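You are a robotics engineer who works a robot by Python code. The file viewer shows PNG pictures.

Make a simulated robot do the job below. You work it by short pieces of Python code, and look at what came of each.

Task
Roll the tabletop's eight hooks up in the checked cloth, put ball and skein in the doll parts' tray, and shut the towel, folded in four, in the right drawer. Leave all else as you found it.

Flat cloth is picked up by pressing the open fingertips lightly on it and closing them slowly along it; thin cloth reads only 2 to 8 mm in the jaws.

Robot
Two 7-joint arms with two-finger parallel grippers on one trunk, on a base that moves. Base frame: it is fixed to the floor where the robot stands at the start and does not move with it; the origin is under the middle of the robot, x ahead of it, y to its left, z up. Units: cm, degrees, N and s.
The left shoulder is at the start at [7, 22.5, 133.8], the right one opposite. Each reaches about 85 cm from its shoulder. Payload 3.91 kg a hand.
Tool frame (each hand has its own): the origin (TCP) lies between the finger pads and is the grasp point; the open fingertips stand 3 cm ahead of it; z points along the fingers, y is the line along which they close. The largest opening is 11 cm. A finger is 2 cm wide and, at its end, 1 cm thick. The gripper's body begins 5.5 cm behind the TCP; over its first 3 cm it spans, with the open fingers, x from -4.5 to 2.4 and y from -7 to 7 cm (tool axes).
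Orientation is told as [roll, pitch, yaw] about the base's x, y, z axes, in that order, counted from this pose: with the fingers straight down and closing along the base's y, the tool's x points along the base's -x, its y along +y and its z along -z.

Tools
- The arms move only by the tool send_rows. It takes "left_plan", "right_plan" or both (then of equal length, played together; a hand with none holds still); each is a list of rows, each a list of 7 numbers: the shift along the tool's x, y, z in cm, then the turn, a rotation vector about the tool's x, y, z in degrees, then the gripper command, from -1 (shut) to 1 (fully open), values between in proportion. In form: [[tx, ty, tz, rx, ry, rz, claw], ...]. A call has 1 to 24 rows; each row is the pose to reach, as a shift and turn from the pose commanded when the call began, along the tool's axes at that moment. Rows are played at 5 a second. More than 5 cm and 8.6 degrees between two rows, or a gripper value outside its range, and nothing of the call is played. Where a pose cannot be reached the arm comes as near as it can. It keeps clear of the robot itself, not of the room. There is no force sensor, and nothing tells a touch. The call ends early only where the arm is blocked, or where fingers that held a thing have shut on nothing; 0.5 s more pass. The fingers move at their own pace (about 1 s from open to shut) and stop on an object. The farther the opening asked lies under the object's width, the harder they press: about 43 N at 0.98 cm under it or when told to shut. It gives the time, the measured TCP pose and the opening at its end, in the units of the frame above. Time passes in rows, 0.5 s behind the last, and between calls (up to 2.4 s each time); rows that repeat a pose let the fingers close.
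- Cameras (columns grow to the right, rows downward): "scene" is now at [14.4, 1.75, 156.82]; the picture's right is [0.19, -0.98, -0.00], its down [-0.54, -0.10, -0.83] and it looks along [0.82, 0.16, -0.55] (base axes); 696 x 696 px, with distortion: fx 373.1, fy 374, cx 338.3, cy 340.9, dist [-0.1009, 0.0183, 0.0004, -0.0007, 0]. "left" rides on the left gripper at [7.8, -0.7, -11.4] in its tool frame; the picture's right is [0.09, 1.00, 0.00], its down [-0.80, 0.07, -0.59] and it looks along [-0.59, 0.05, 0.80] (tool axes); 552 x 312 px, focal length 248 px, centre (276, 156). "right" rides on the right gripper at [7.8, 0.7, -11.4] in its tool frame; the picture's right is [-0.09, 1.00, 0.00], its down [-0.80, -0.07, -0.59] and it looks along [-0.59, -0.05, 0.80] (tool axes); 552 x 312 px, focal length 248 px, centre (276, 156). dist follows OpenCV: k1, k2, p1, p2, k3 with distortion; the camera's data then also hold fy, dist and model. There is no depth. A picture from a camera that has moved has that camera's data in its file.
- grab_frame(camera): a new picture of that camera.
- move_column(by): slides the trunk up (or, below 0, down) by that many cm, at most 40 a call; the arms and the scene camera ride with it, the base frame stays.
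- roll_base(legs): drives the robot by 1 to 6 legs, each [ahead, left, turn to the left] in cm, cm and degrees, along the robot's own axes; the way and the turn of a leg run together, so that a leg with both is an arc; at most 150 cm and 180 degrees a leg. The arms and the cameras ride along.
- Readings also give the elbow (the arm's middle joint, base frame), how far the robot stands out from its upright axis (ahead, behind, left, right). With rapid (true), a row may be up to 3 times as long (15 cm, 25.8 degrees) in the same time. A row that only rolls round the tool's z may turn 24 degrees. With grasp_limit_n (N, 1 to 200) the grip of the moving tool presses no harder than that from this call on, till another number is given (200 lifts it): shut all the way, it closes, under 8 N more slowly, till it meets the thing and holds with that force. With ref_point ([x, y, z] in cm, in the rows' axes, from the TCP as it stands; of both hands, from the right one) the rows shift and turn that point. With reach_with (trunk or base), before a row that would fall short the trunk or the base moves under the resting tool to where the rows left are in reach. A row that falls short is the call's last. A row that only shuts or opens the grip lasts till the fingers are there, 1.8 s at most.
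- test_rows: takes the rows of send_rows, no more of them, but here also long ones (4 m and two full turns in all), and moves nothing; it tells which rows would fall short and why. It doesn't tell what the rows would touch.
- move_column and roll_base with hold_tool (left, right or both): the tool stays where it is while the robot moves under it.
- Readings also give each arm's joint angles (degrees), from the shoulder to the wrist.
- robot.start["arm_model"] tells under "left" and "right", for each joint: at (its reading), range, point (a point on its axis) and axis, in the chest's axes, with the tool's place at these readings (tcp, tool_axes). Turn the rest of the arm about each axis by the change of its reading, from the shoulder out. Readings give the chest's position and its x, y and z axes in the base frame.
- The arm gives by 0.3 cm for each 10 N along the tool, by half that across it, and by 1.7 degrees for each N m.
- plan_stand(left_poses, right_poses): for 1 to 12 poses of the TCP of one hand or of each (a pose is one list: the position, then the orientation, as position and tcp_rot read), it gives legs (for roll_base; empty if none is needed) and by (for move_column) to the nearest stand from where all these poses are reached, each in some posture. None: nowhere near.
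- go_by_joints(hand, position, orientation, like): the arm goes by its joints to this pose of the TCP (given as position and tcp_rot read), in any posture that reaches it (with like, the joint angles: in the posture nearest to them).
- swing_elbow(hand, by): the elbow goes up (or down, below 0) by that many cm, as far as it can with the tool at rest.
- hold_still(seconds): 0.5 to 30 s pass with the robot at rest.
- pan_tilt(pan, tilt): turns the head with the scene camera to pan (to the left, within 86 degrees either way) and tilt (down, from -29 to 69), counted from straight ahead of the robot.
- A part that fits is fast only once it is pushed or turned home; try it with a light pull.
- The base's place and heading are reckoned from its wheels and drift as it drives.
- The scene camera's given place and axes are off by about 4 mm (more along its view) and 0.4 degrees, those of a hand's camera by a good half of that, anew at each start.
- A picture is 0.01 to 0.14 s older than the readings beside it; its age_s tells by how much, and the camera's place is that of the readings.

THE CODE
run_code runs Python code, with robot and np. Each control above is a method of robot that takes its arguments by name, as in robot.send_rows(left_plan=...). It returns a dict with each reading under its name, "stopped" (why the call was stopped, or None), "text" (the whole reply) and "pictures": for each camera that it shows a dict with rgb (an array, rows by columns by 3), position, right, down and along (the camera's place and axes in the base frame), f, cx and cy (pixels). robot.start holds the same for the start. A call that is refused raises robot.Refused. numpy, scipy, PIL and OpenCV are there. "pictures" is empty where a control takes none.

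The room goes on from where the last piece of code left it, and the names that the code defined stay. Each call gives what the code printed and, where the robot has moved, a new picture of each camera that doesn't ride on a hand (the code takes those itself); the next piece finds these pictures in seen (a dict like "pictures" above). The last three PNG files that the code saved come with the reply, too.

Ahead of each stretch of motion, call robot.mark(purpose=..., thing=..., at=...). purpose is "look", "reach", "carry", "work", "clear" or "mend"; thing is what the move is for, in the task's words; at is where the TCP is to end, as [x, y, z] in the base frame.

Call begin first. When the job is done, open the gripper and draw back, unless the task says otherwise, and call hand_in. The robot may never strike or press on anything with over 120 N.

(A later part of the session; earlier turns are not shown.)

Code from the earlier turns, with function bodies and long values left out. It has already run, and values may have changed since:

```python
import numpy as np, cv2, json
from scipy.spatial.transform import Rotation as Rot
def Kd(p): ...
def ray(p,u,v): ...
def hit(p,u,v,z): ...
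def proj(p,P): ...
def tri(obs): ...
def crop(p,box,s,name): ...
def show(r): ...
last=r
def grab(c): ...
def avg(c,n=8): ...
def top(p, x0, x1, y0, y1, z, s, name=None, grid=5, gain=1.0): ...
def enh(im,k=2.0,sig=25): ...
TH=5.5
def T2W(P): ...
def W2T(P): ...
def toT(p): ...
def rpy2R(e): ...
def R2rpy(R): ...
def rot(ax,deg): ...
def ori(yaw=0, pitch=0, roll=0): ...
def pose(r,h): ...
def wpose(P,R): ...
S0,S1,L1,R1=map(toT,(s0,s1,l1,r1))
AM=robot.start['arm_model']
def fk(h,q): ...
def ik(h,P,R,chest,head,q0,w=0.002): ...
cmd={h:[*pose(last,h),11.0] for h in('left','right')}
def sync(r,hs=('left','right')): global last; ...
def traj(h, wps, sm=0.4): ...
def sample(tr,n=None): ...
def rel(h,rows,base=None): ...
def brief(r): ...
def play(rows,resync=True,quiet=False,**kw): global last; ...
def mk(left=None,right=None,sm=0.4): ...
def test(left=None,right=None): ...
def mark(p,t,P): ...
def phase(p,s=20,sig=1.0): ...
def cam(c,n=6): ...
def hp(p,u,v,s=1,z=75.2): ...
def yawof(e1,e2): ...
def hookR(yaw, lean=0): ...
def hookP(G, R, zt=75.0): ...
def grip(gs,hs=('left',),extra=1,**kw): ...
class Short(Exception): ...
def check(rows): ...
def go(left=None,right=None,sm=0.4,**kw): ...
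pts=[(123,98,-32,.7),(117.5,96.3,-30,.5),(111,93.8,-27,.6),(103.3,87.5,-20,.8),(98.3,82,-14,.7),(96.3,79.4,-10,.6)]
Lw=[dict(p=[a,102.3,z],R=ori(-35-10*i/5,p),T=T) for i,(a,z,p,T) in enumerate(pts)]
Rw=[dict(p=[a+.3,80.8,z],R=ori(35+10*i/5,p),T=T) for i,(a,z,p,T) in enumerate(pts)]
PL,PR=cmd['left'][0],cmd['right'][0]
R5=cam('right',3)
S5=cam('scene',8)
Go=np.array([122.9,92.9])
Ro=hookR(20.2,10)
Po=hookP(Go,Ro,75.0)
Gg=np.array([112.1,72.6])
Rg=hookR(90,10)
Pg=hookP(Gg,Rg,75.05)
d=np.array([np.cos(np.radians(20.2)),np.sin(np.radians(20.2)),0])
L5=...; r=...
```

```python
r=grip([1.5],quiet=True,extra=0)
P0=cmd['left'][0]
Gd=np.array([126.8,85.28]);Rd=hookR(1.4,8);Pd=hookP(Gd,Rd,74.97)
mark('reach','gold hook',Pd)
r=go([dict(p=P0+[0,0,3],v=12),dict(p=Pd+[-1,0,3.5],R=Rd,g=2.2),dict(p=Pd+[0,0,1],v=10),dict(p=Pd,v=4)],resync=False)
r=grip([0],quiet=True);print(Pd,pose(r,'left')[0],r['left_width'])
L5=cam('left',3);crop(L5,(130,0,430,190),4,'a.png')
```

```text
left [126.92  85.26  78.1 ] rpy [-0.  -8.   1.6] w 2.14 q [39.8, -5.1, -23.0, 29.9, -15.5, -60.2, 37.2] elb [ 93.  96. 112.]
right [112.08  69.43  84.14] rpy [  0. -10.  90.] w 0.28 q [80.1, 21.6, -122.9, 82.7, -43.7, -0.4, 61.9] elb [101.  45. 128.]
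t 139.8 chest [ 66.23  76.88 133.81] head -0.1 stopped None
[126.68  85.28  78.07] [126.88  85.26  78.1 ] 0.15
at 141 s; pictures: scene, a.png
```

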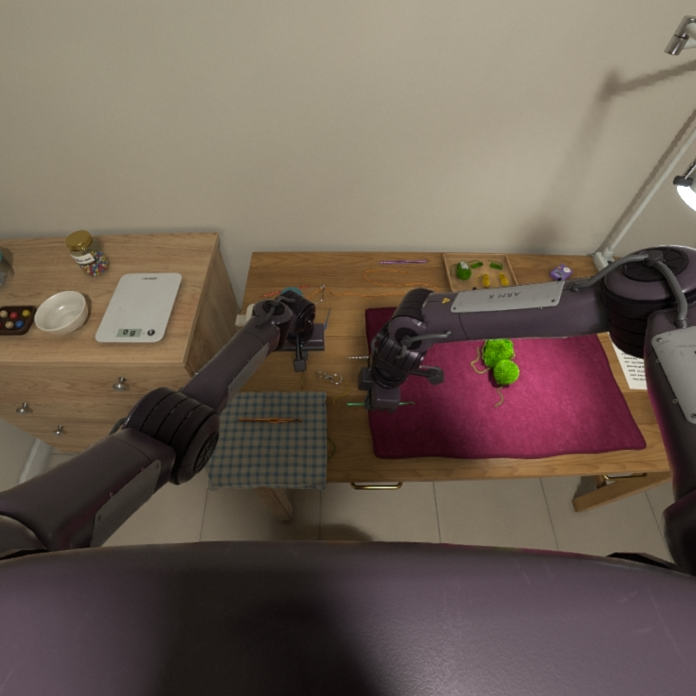

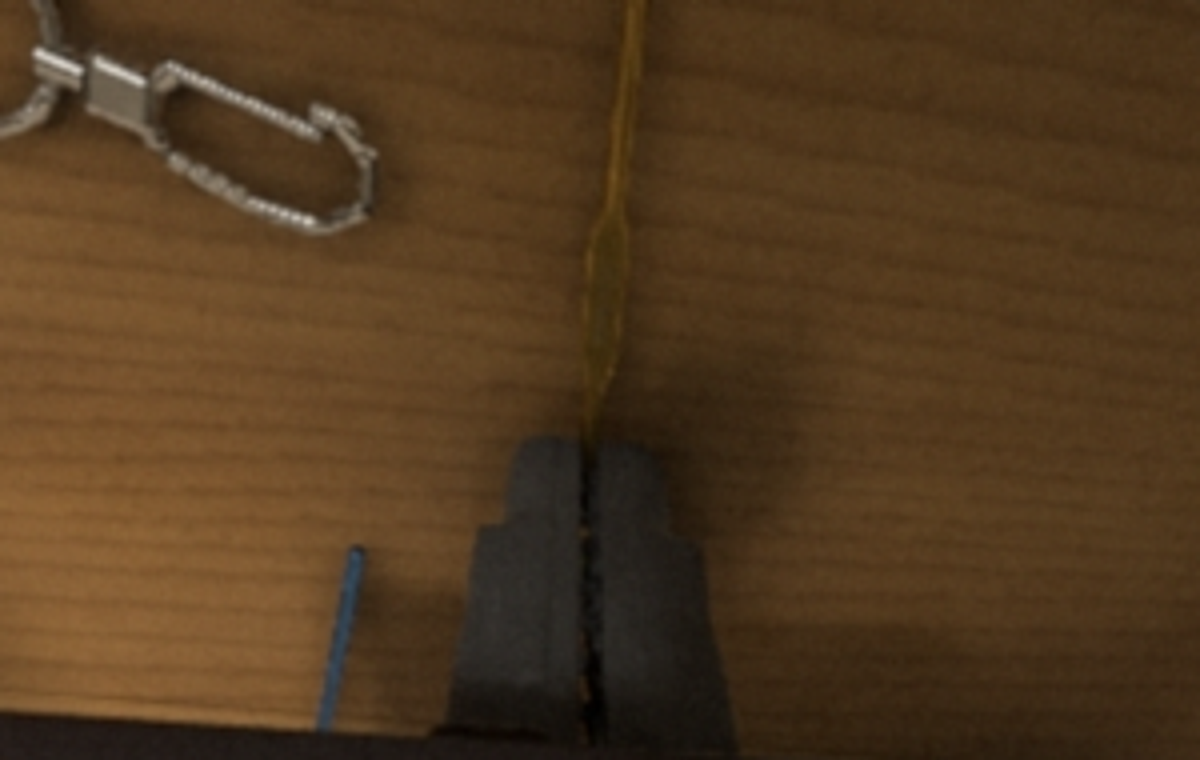

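```python
Rp=hookR(90,8);Pp=hookP([109.85,94.1],Rp,75.85)
mark('carry','gold hook',Pp)
r=go([dict(p=Pd+[0,0,3],v=10),dict(p=[119,91,83],R=hookR(45,8)),dict(p=Pp+[0,0,2],R=Rp),dict(p=Pp,v=6)],quiet=True);print(r['left_width'],r['stopped'])
if r['left_width']>.08:
    r=grip([1.3],quiet=True,extra=0)
    P0=cmd['left'][0]
    Rq=hookR(90,10);Pq=hookP([109.15,94.0],Rq,75.75)
    mark('carry','green hook',Pq)
    try:
        r=go([dict(p=P0+[0,0,3],T=.4),dict(p=[112,109,88],R=hookR(20,8),g=2.2,T=1.8),dict(T=1.0)],[dict(T=1.2),dict(p=[110,80,84],T=.6),dict(p=Pq+[0,0,2],R=Rq,T=.9),dict(p=Pq,T=.5)])
    except Short as e: print(e)
    R5=cam('right',3);crop(R5,(0,0,552,312),2.5,'a.png')
```

```text
0.15 None
right hand would fall short: row 15, 16, 17, 18 (row 15: the arm would meet the robot's body; short by 1.4 cm and 0.0 degrees; the last pose is in reach with the trunk moved by -30.0 cm; with reach_with the robot looks for a place from which the rows are in reach)
at 145 s; pictures: scene, a.png
```

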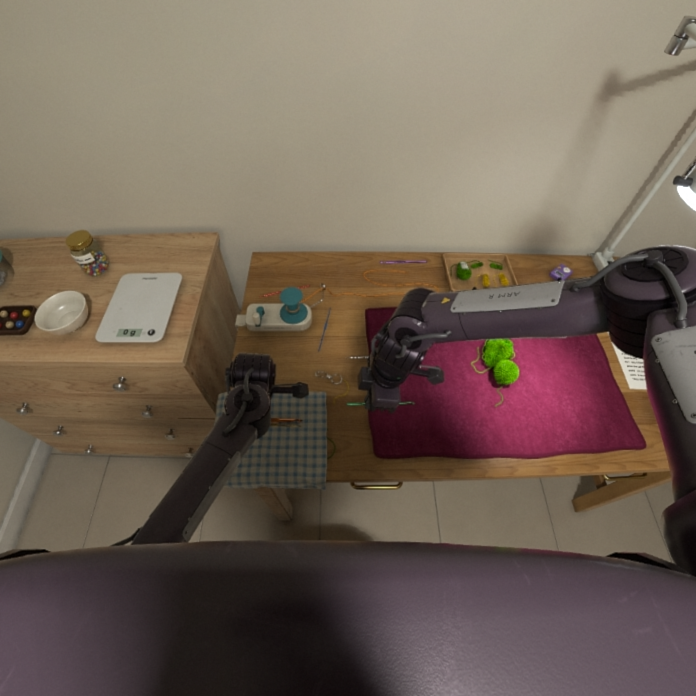

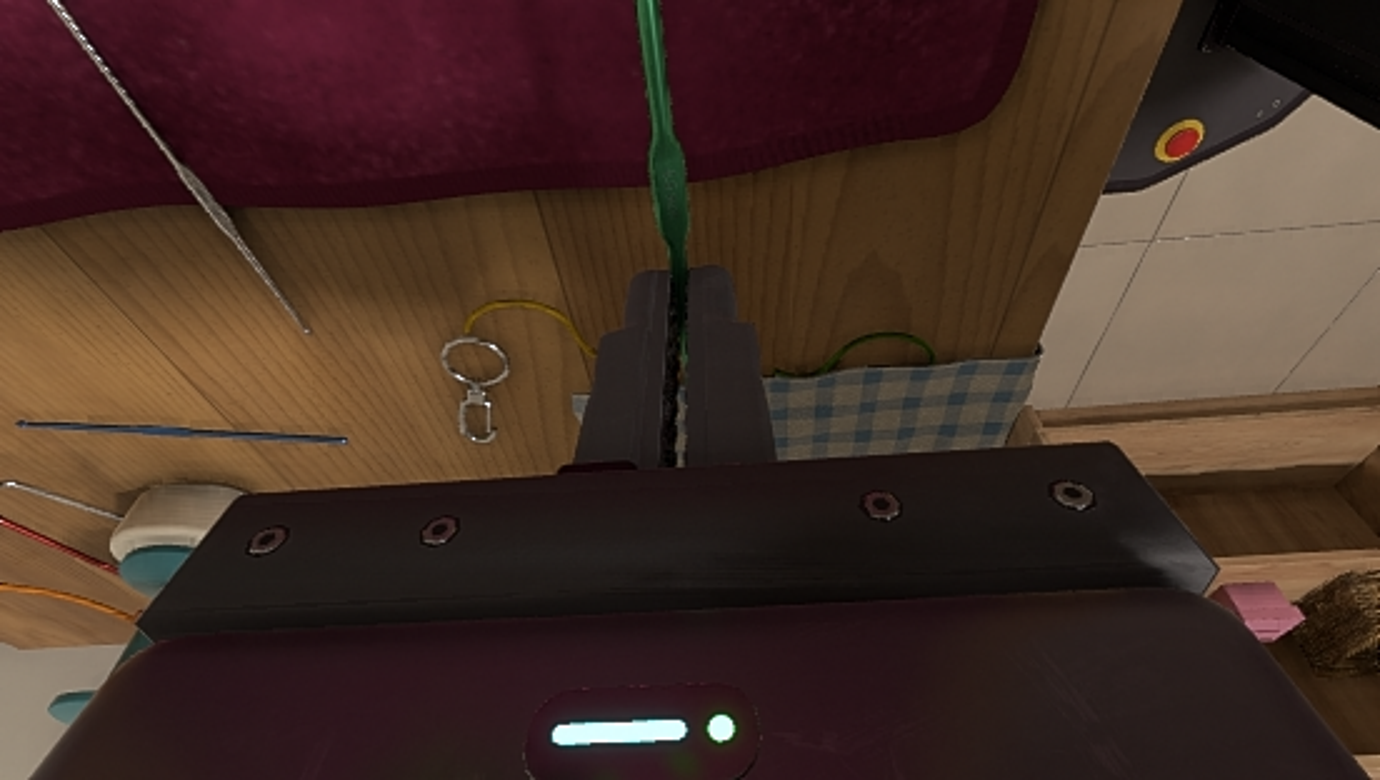

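```python
def jac(h,q):
    p,R,_=fk(h,q);J=np.zeros((6,7))
    for i in range(7):
        dq=np.array(q,float);dq[i]+=.01;p2,R2,_=fk(h,dq);J[:3,i]=(p2-p)/.01;J[3:,i]=Rot.from_matrix(R2@R.T).as_rotvec()*30/.01
    return p,R,J
def predict(h,rows,q=None,chest=None,head=None):
    q=np.array(last[h+'_joint angles'] if q is None else q,float)
    chest=W2T(last['chest position']) if chest is None else np.array(chest,float)
    head=last['robot x, y, heading'][2]-TH if head is None else head
    Rc=rot('z',head);out=[];rg=np.array(AM[h]['range'])
    for P,R,g in rows:
        for it in range(5):
            p,r,J=jac(h,q);e=np.r_[Rc.T@(P-chest)-p,Rot.from_matrix(Rc.T@R@r.T).as_rotvec()*30]
            q=np.clip(q+J.T@np.linalg.solve(J@J.T+1e-4*np.eye(6),e),rg[:,0],rg[:,1])
        out.append((q.copy(),fk(h,q)[2]@Rc.T+chest,np.linalg.norm(e)))
    return out
LAMP=np.array([119.8,27,130.])
def lampgap(pr):
    m=99
    for q,pts,e in pr:
        for a,b in((1,3),(3,4),(4,6)):
            for s in np.linspace(0,1,8): m=min(m,np.linalg.norm(pts[a]*(1-s)+pts[b]*s-LAMP)-6.5-6.5)
    return m
print('leg',hit(S1,262,493,0),hit(S1,250,489,0))
P0=cmd['left'][0]
mark('clear','gold hook',[108,107,88])
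r=go([dict(p=P0+[0,0,3],T=.4),dict(p=[108,107,88],R=hookR(50,5),g=2.2)],quiet=True)
mark('carry','green hook',[109.2,94,79])
r=robot.swing_elbow(hand='right',by=-16);sync(r)
r=robot.roll_base(legs=[[9.5,-3.4,18]]);sync(r);brief(r)
S5=cam('scene',8);top(S5,92,150,45,110,75.1,20,'c.png',grid=2,gain=1.5)
```

```text
leg [102.36  94.68   0.  ] [103.82  99.67   0.  ]
left [106.99 116.44  87.94] rpy [-0.2 -4.9 67.7] w 2.05 q [-7.2, 2.3, 8.2, 105.1, 1.4, -94.3, 41.2] elb [ 73. 100. 104.]
right [122.26  81.86  84.15] rpy [  0.   -9.9 107.4] w 0.28 q [37.7, 22.2, -54.0, 74.2, -75.4, -39.0, 28.0] elb [109.  52. 112.]
t 151.8 chest [ 76.14  75.22 133.79] head 17.2 stopped None
at 152 s; pictures: scene, c.png
```

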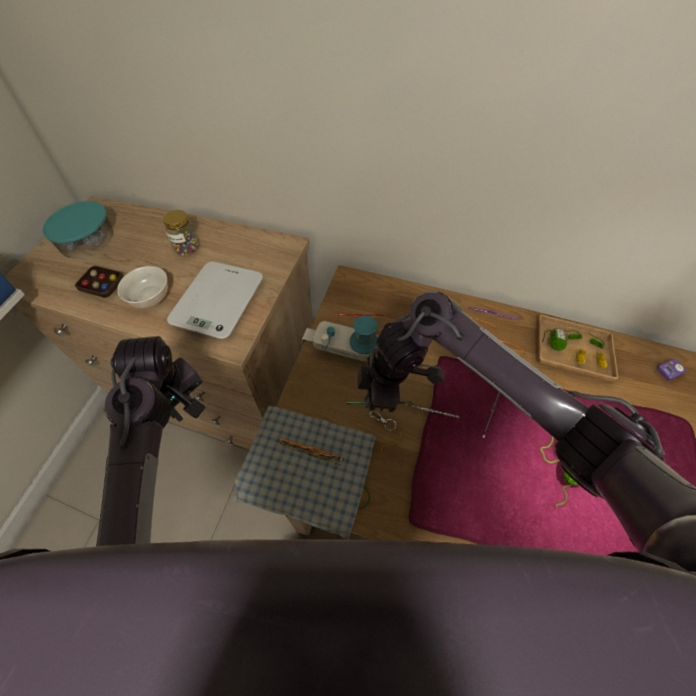

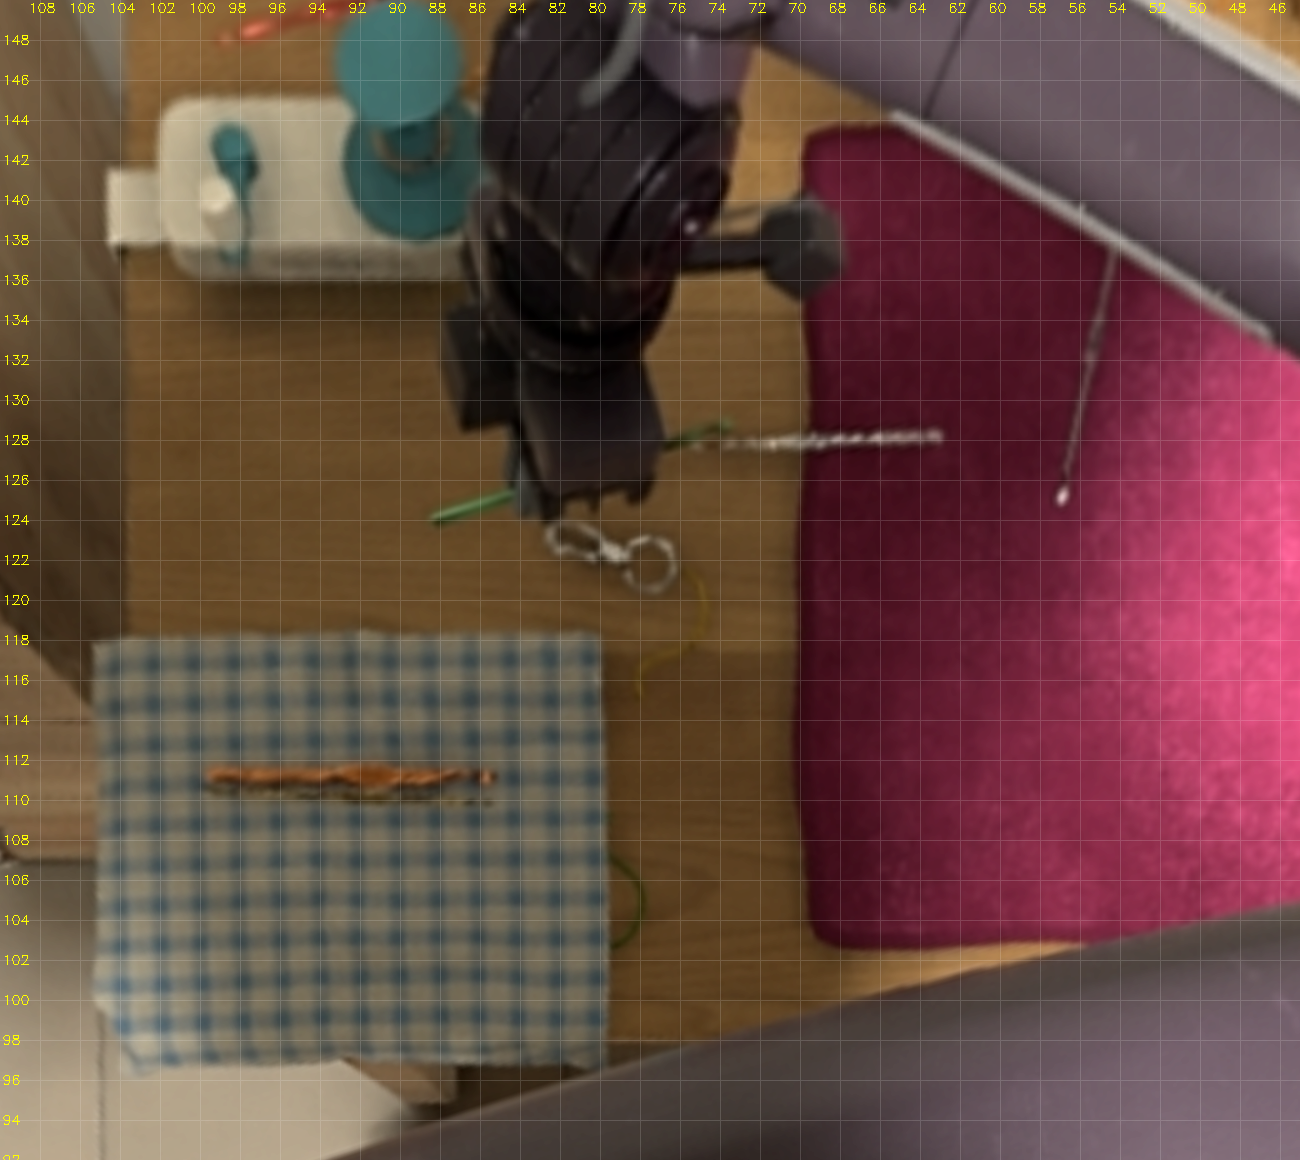

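```python
Rq=hookR(90,10);Pq=hookP([109.15,94.0],Rq,75.8)
mark('carry','green hook',Pq)
r=go(None,[dict(p=Pq+[1,-1,2.5],R=Rq),dict(p=Pq,v=6)],quiet=True)
r=grip([1.3],hs=('right',),quiet=True,extra=0)
P0=cmd['right'][0]
Rs=hookR(92,5);Ps=hookP([127.5,71.8],Rs,75.05)
mark('reach','silver hook',Ps)
Rw=[dict(p=P0+[0,0,3],v=12),dict(p=Ps+[0,0,3],R=Rs,g=2.2)]
pr=predict('right',mk(None,Rw)['right']);print('pred',pr[-1][0].round(0),pr[-1][1][3],lampgap(pr))
r=go(None,Rw)
R5=cam('right',3);top(R5,120,138,60,84,75.3,40,'a.png',grid=1,gain=1.5)
S5=cam('scene',8);top(S5,100,150,45,110,75.3,20,'c.png',grid=2,gain=1.5)
```

```text
pred [ 36.  30. -50.  68. -70. -38.  28.] [108.88  47.63 112.83] 15.977591936343352
left [107.   116.4   87.94] rpy [-0.2 -4.9 67.7] w 2.05 q [-7.2, 2.3, 8.2, 105.0, 1.4, -94.3, 41.2] elb [ 73. 100. 104.]
right [127.38  71.65  80.94] rpy [ 0.1 -5.4 91.6] w 2.2 q [34.4, 30.9, -49.6, 70.0, -70.3, -38.3, 29.0] elb [109.  47. 113.]
t 158.9 chest [ 76.13  75.16 133.79] head 17.2 stopped None
at 159 s; pictures: scene, a.png, c.png
```

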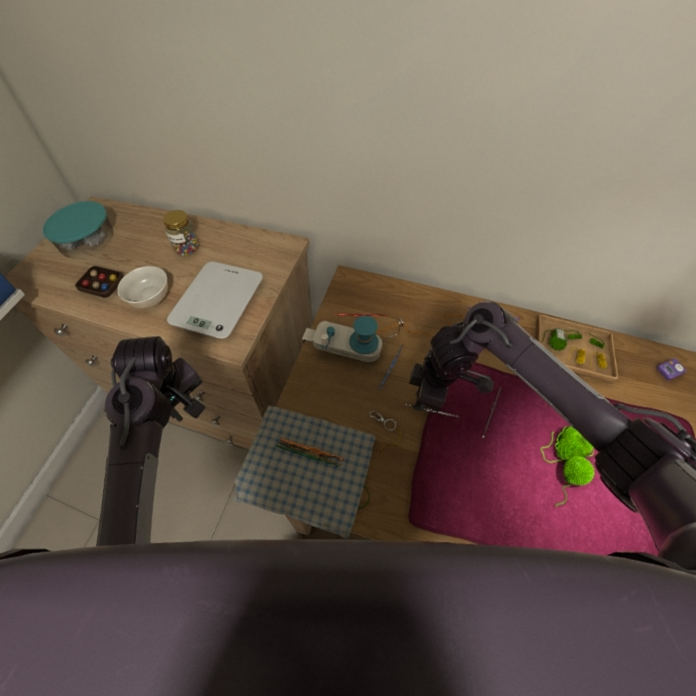

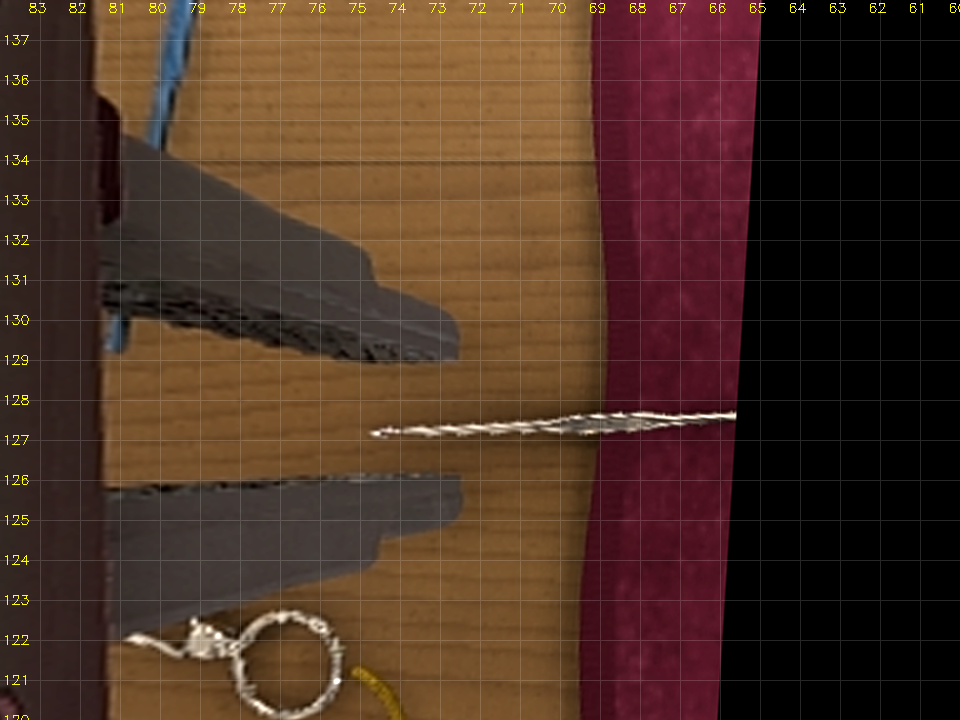

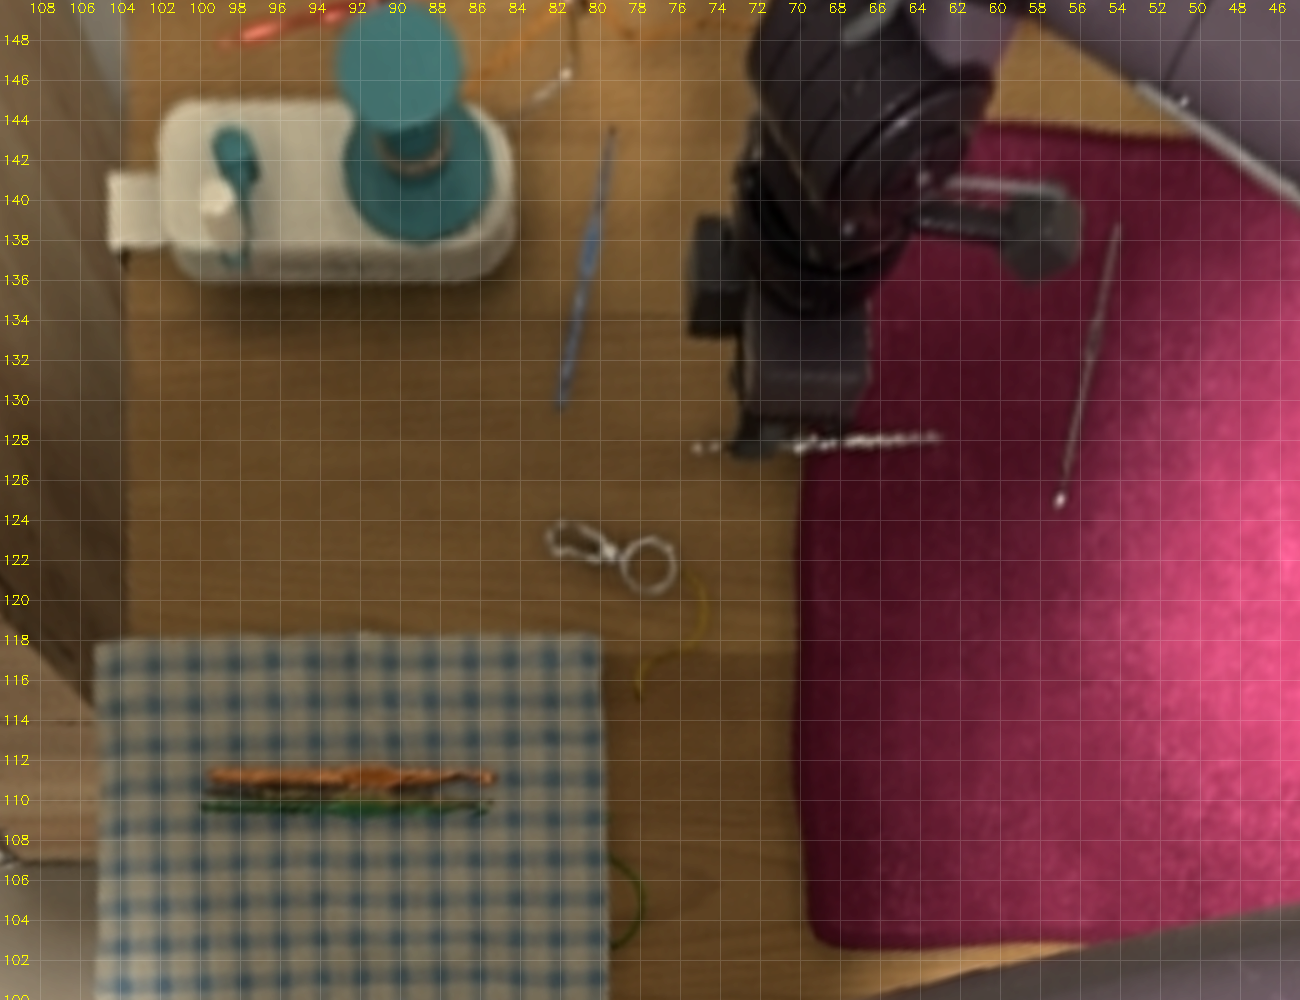

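```python
Rs=hookR(93,5);Ps=hookP([127.3,71.2],Rs,75.03)
mark('reach','silver hook',Ps)
r=go(None,[dict(p=Ps+[0,0,.9],R=Rs,g=1.8,v=10),dict(p=Ps,v=4)],resync=False,quiet=True)
r=grip([0],hs=('right',),quiet=True);print(Ps,pose(r,'right')[0],r['right_width'])
if r['right_width']>.04:
    Rq=hookR(90,5);Pq=hookP([108.5,94.7],Rq,75.65)
    mark('carry','silver hook',Pq)
    r=go(None,[dict(p=Ps+[0,0,3.2],v=10),dict(p=Pq+[1,-1,2.8],R=Rq),dict(p=Pq,v=6)]);
    R5=cam('right',2);crop(R5,(130,0,430,190),4,'b.png')
    if r['right_width']>.04:
        r=grip([1.3],hs=('right',),quiet=True,extra=0)
        P0=cmd['right'][0]
        Rb=hookR(-10.5,16);Pb=hookP([131.6,80.75],Rb,75.0)
        mark('reach','blue hook',Pb)
        Rw=[dict(p=P0+[0,0,3],v=12),dict(p=[121,83,83],R=hookR(20,12)),dict(p=Pb+[-1,0,2.6],R=Rb,g=2.2)]
        pr=predict('right',mk(None,Rw)['right']);print('pred',pr[-1][0].round(0),pr[-1][1][3],lampgap(pr))
        r=go(None,Rw)
        R5=cam('right',3);top(R5,124,146,70,94,75.2,40,'a.png',grid=1,gain=1.5)
```

```text
[127.3   71.13  78.1 ] [127.37  71.07  78.19] 0.09
left [106.97 116.49  87.92] rpy [-0.3 -4.9 67.7] w 2.05 q [-7.1, 2.3, 8.2, 105.0, 1.4, -94.3, 41.2] elb [ 74. 100. 104.]
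right [108.51  94.61  78.63] rpy [-0.2 -4.8 90.3] w 0.09 q [30.7, 0.4, -65.0, 64.2, -60.6, -57.1, 47.4] elb [104.  62. 108.]
t 164.8 chest [ 76.05  75.3  133.79] head 17.2 stopped None
pred [ 26.  12. -40.  66. -33. -69.  96.] [104.22  55.08 107.94] 24.558833026554858
left [106.96 116.43  87.93] rpy [-0.2 -4.9 67.7] w 2.05 q [-7.2, 2.3, 8.2, 105.1, 1.4, -94.3, 41.2] elb [ 73. 100. 104.]
right [130.28  80.61  80.8 ] rpy [  0.2 -16.1 -10.8] w 2.17 q [25.3, 13.4, -40.0, 68.5, -34.6, -69.7, 97.8] elb [104.  54. 108.]
t 169.7 chest [ 76.09  75.22 133.77] head 17.2 stopped None
at 170 s; pictures: scene, b.png, a.png
```

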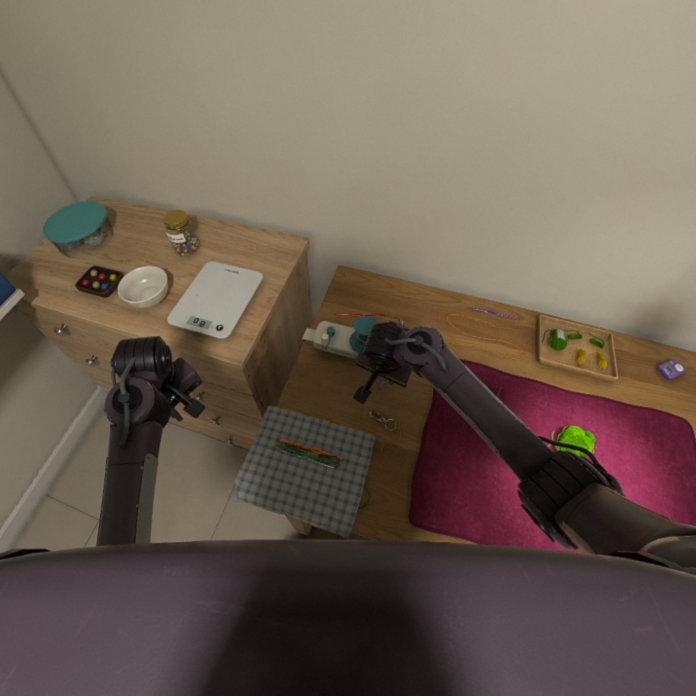

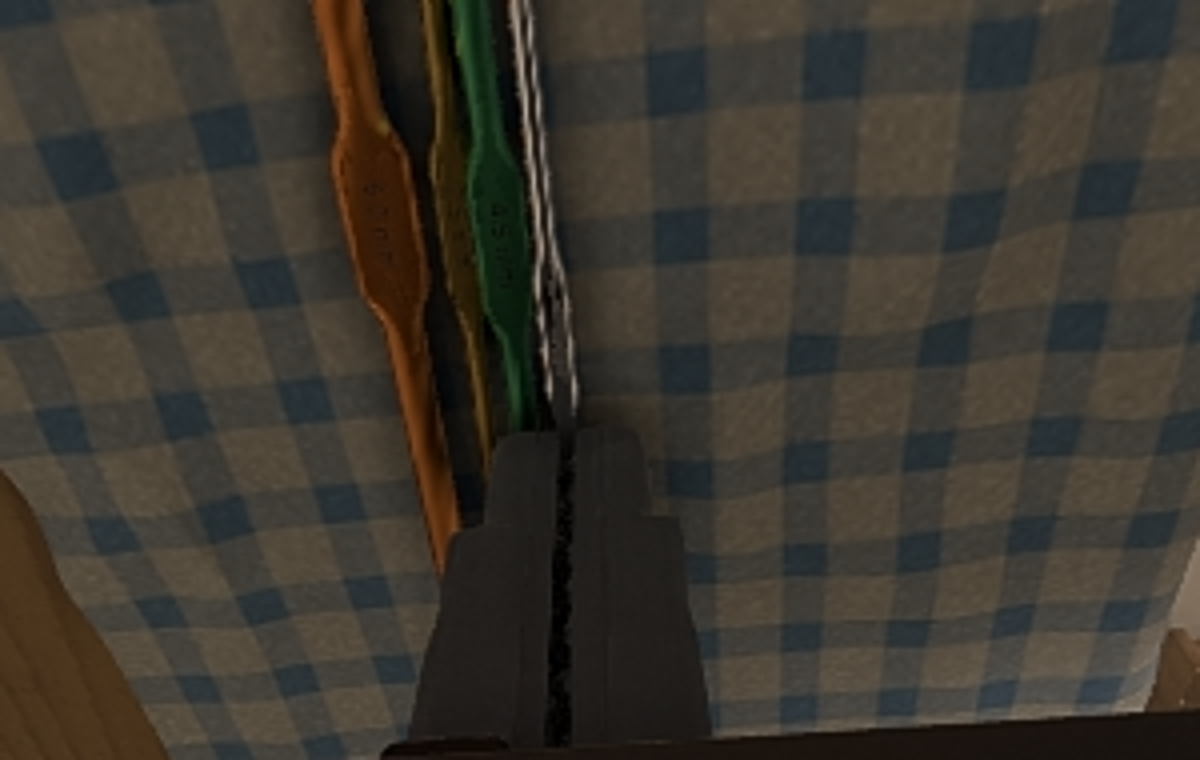

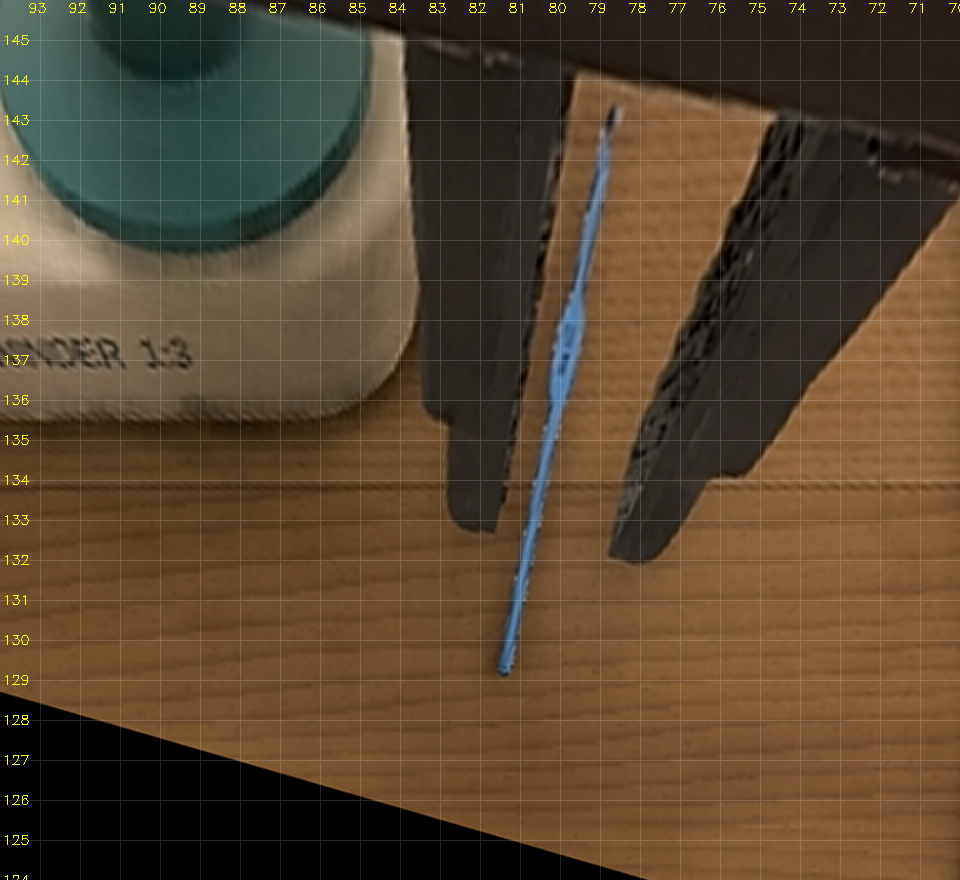

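```python
def bodypts(P,R):
    g=[[x,y,z] for x in np.linspace(-4.5,2.4,8) for y in np.linspace(-7,7,15) for z in(-5.5,-7,-8.5)]
    return P+np.array(g)@R.T
def cylgap(pts,c,rad,ztop):
    dr=np.maximum(np.linalg.norm(pts[:,:2]-c,axis=1)-rad,0);dz=np.maximum(pts[:,2]-ztop,0);return np.hypot(dr,dz).min()
Rb=hookR(-11.1,16);Pb=hookP([131.9,80.85],Rb,75.0)
gap=cylgap(bodypts(Pb,Rb),[139.0,87.9],3.0,85.7);print('gap',gap)
if gap>.7:
    mark('reach','blue hook',Pb)
    r=go(None,[dict(p=Pb+[0,0,.9],R=Rb,g=1.8,v=10),dict(p=Pb,v=4)],resync=False,quiet=True)
    r=grip([0],hs=('right',),quiet=True);print(Pb,pose(r,'right')[0],r['right_width'])
    if r['right_width']>.08:
        Rq=hookR(90,16);Pq=hookP([108.0,87.6],Rq,75.65)
        mark('carry','blue hook',Pq)
        r=go(None,[dict(p=Pb+[-1,0,2.5],v=10),dict(p=[122,80,83],R=hookR(5,16)),dict(p=Pq+[.5,-.5,2.5],R=Rq),dict(p=Pq,v=6)]);
        R5=cam('right',2);crop(R5,(130,0,430,190),4,'b.png')
        if r['right_width']>.08:
            r=grip([1.3],hs=('right',),quiet=True,extra=0)
            P0=cmd['right'][0]
            Ry=hookR(-11,0);Py=hookP([133.5,54.5],Ry,75.4)
            mark('reach','grey hook',Py)
            Rw=[dict(p=P0+[0,0,3],v=12),dict(p=[120,72,84],R=hookR(40,8)),dict(p=Py+[-1,0,3],R=Ry,g=2.0)]
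            pr=predict('right',mk(None,Rw)['right']);print('pred',pr[-1][0].round(0),pr[-1][1][3],lampgap(pr))
            if lampgap(pr)>4:
                r=go(None,Rw)
                R5=cam('right',3);top(R5,122,144,44,66,75.5,40,'a.png',grid=1,gain=1.5)
```

```text
gap 0.3605508991470727
at 170 s; pictures: none, as the robot has not moved
```

```python
Rb=hookR(-11.1,19);Pb=hookP([131.0,81.03],Rb,75.0)
gap=cylgap(bodypts(Pb,Rb),[139.0,87.9],3.0,85.7);print('gap',gap)
if gap>1.0:
    mark('reach','blue hook',Pb)
    r=go(None,[dict(p=Pb+[0,0,.9],R=Rb,g=1.8,v=10),dict(p=Pb,v=4)],resync=False,quiet=True)
    r=grip([0],hs=('right',),quiet=True);print(Pb,pose(r,'right')[0],r['right_width'])
    if r['right_width']>.08:
        Rq=hookR(90,19);Pq=hookP([108.0,86.8],Rq,75.65)
        mark('carry','blue hook',Pq)
        r=go(None,[dict(p=Pb+[-1,0,2.5],v=10),dict(p=[121,80,83],R=hookR(5,19)),dict(p=Pq+[.5,-.5,2.5],R=Rq),dict(p=Pq,v=6)]);
        R5=cam('right',2);crop(R5,(130,0,430,190),4,'b.png')
        if r['right_width']>.08:
            r=grip([1.3],hs=('right',),quiet=True,extra=0)
            P0=cmd['right'][0]
            Ry=hookR(-11,0);Py=hookP([133.5,54.5],Ry,75.4)
            mark('reach','grey hook',Py)
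            Rw=[dict(p=P0+[0,0,3],v=12),dict(p=[120,72,84],R=hookR(40,8)),dict(p=Py+[-1,0,3],R=Ry,g=2.0)]
            pr=predict('right',mk(None,Rw)['right']);print('pred',pr[-1][0].round(0),pr[-1][1][3],lampgap(pr))
            if lampgap(pr)>4:
                r=go(None,Rw)
                R5=cam('right',3);top(R5,122,144,44,66,75.5,40,'a.png',grid=1,gain=1.5)
```

```text
gap 1.6968648116579308
[130.55  81.12  78.13] [130.54  81.17  78.14] 0.15
left [106.98 116.44  87.93] rpy [-0.2 -4.9 67.7] w 2.05 q [-7.1, 2.3, 8.2, 104.9, 1.4, -94.3, 41.2] elb [ 74. 100. 104.]
right [107.91  86.46  78.82] rpy [  0.3 -18.8  89.6] w 0.15 q [27.9, 26.9, -73.9, 90.8, -44.5, -40.9, 45.4] elb [105.  48. 110.]
t 176.8 chest [ 76.05  75.21 133.8 ] head 17.2 stopped None
pred [ 31.  41. -37.  61. -72. -36. 112.] [107.38  41.51 114.75] 11.37094963822647
left [107.01 116.35  87.96] rpy [-0.2 -4.9 67.7] w 2.05 q [-7.2, 2.2, 8.2, 105.0, 1.4, -94.2, 41.2] elb [ 73. 100. 104.]
right [132.81  54.52  81.36] rpy [  0.    0.  -10.7] w 1.95 q [31.0, 42.4, -37.9, 62.2, -71.8, -35.7, 112.4] elb [108.  41. 115.]
t 181.4 chest [ 76.16  75.09 133.82] head 17.2 stopped None
at 181 s; pictures: scene, b.png, a.png
```

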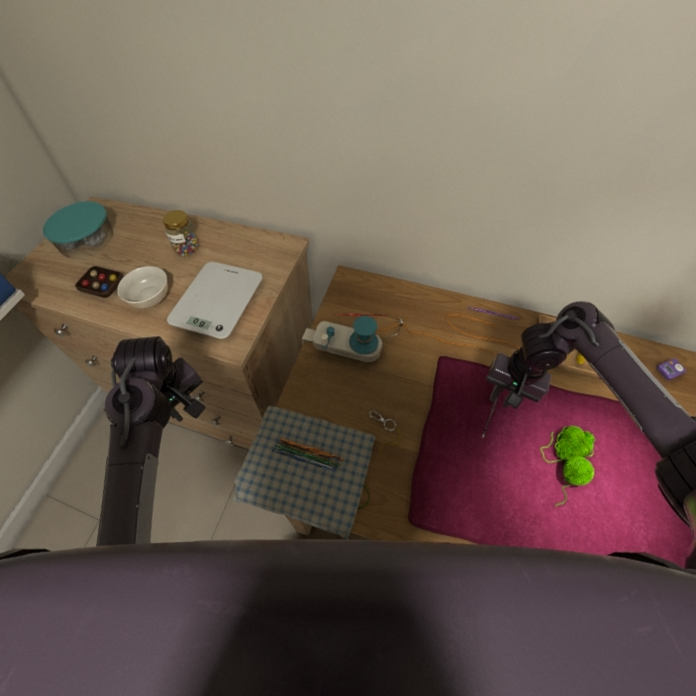

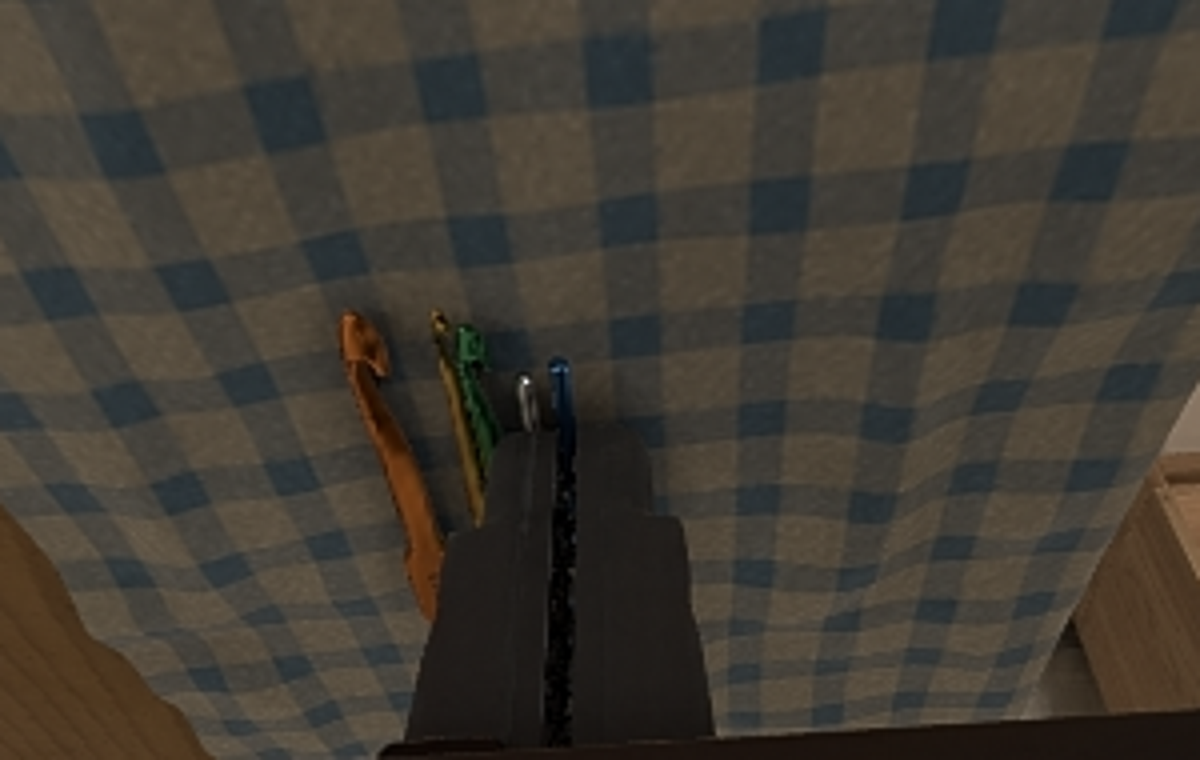

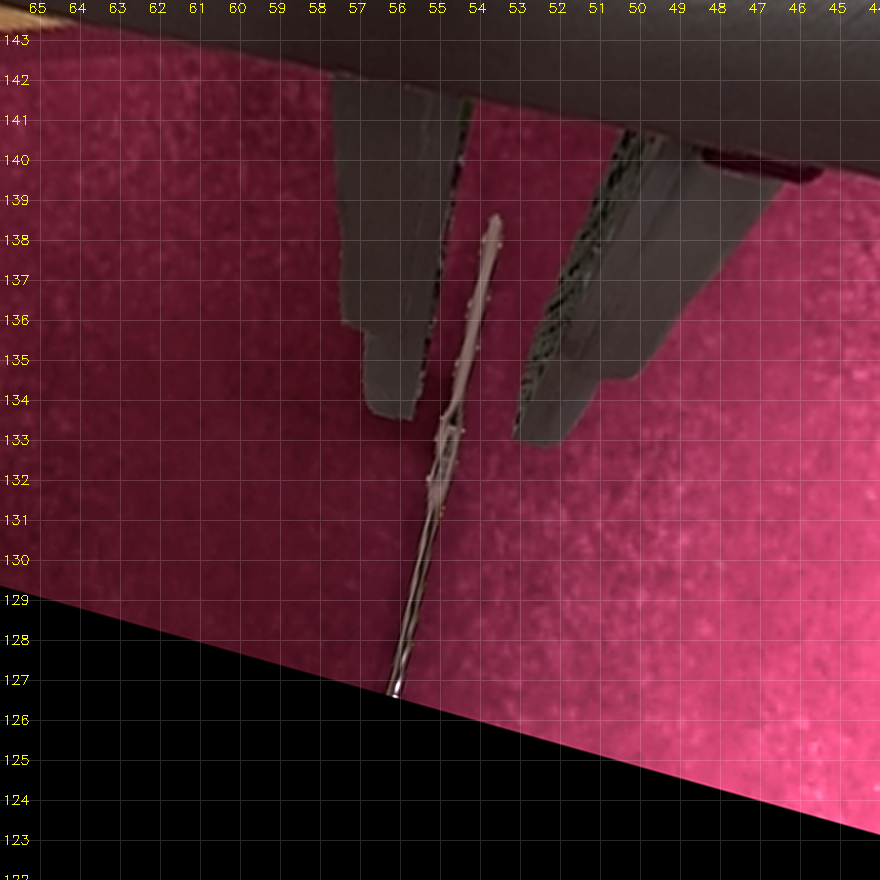

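```python
Ry=hookR(-12,0);Py=hookP([130.0,55.38],Ry,75.36)
mark('reach','grey hook',Py)
r=go(None,[dict(p=Py+[0,0,1],R=Ry,g=1.35,v=10),dict(p=Py,v=3)],resync=False,quiet=True);print(Py,pose(r,'right')[0],r['right_width'])
R5=cam('right',2);crop(R5,(200,60,350,160),8,'a.png')
r=grip([0],hs=('right',),quiet=True);print(Py,pose(r,'right')[0],r['right_width'])
R5=cam('right',2);crop(R5,(200,60,350,160),8,'b.png')
```

```text
[130.    55.38  78.36] [129.95  55.4   78.34] 1.33
[130.    55.38  78.36] [129.91  55.34  78.34] 0.25
at 184 s; pictures: scene, a.png, b.png
```

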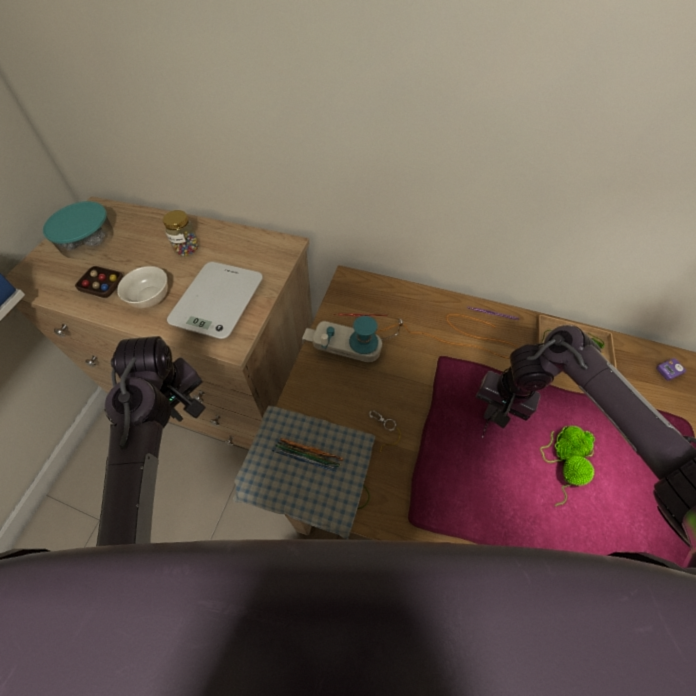

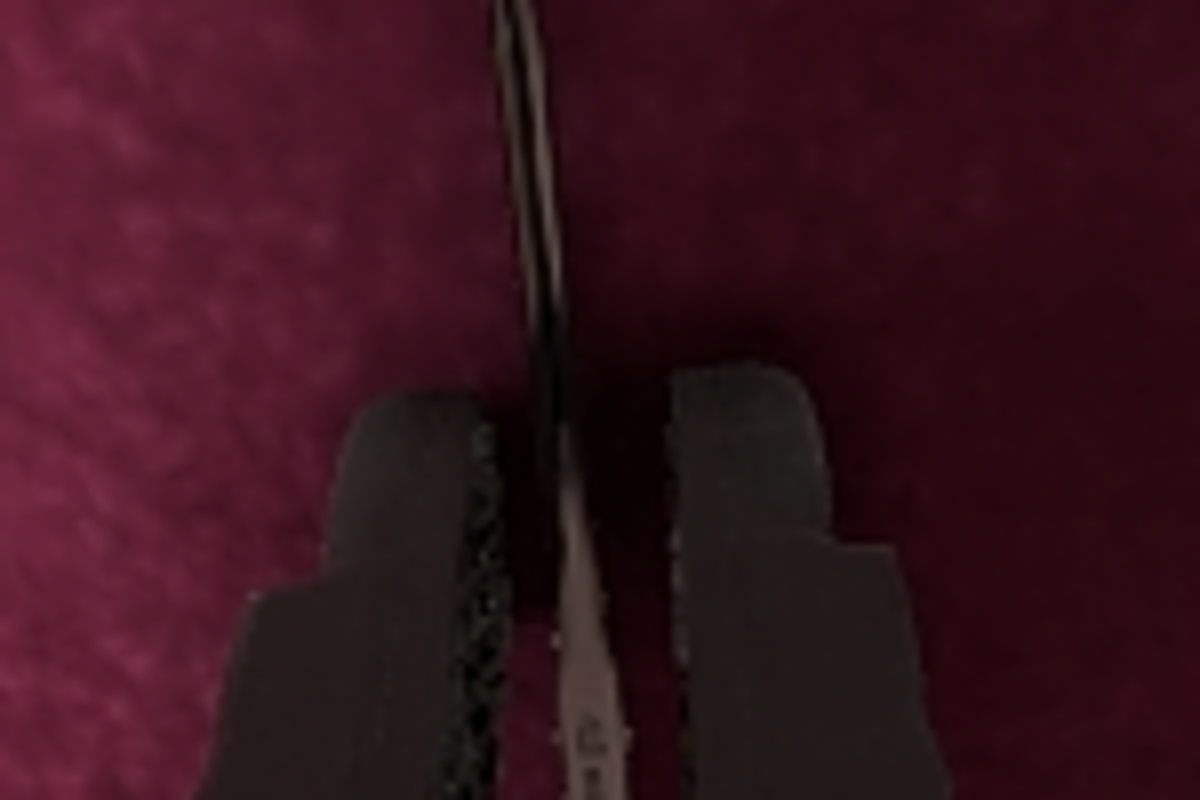

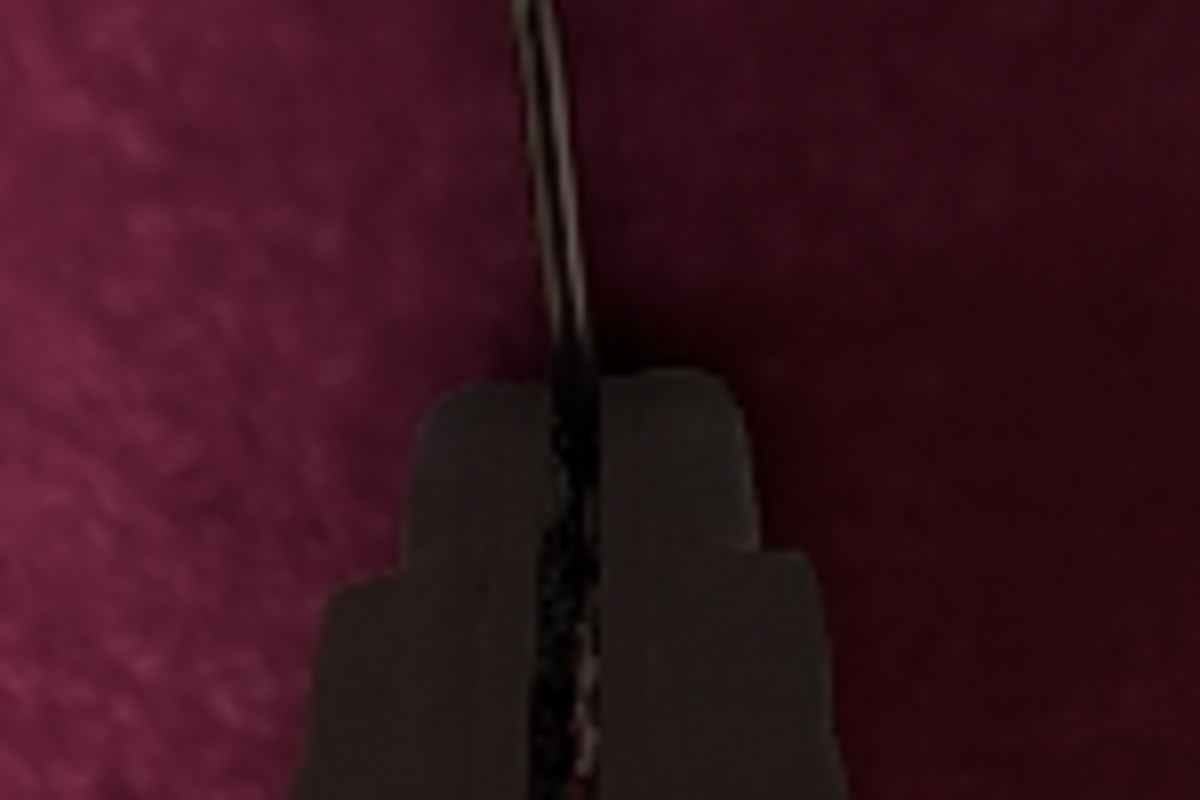

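```python
Rq=hookR(90,0);Pq=hookP([107.45,90.5],Rq,75.6)
mark('carry','grey hook',Pq)
Rw=[dict(p=Py+[0,0,3],v=10),dict(p=[120,72,84],R=hookR(40,0)),dict(p=Pq+[.5,-.5,2.5],R=Rq),dict(p=Pq,v=6)]
r=go(None,Rw,quiet=True);print(r['right_width'],r['stopped'])
R5=cam('right',2);crop(R5,(130,0,430,190),4,'b.png')
r=grip([1.3],hs=('right',),quiet=True,extra=0)
P0=cmd['right'][0]
Rw=[dict(p=P0+[0,0,3],T=.4),dict(p=[122,75,86],T=1.2),dict(p=[136,66,85],R=hookR(93,0),g=2.6,T=1.4)]
Lw=[dict(T=.6),dict(p=[124,107,91],R=hookR(-55,8),g=2.4,T=3.2)]
mark('reach','purple and red hooks',[136,66,85])
rows=mk(Lw,Rw)
for h in rows:
    pr=predict(h,rows[h]);print(h,pr[-1][0].round(0),pr[-1][1][3],lampgap(pr))
r=go(Lw,Rw)
S5=cam('scene',8);top(S5,100,170,45,110,75.3,20,'c.png',grid=2,gain=1.5)
```

```text
0.25 None
left [ 24.  -8.  13.  73. -47. -96. -34.] [ 89.96  99.14 107.45] 68.00817351720569
right [ 61.  32. -81.  54. -70. -15.  31.] [115.38  48.78 121.31] 10.097800693038828
left [123.93 107.04  91.03] rpy [  0.1  -7.7 -54.7] w 2.33 q [21.2, -8.7, 10.5, 77.6, -36.8, -96.9, -42.6] elb [ 89.  98. 107.]
right [136.    66.08  84.96] rpy [-0.2 -0.3 93. ] w 2.64 q [62.5, 34.6, -84.7, 58.4, -68.2, -13.3, 34.5] elb [116.  48. 122.]
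t 195.5 chest [ 76.31  75.12 133.77] head 17.2 stopped None
at 196 s; pictures: scene, b.png, c.png
```

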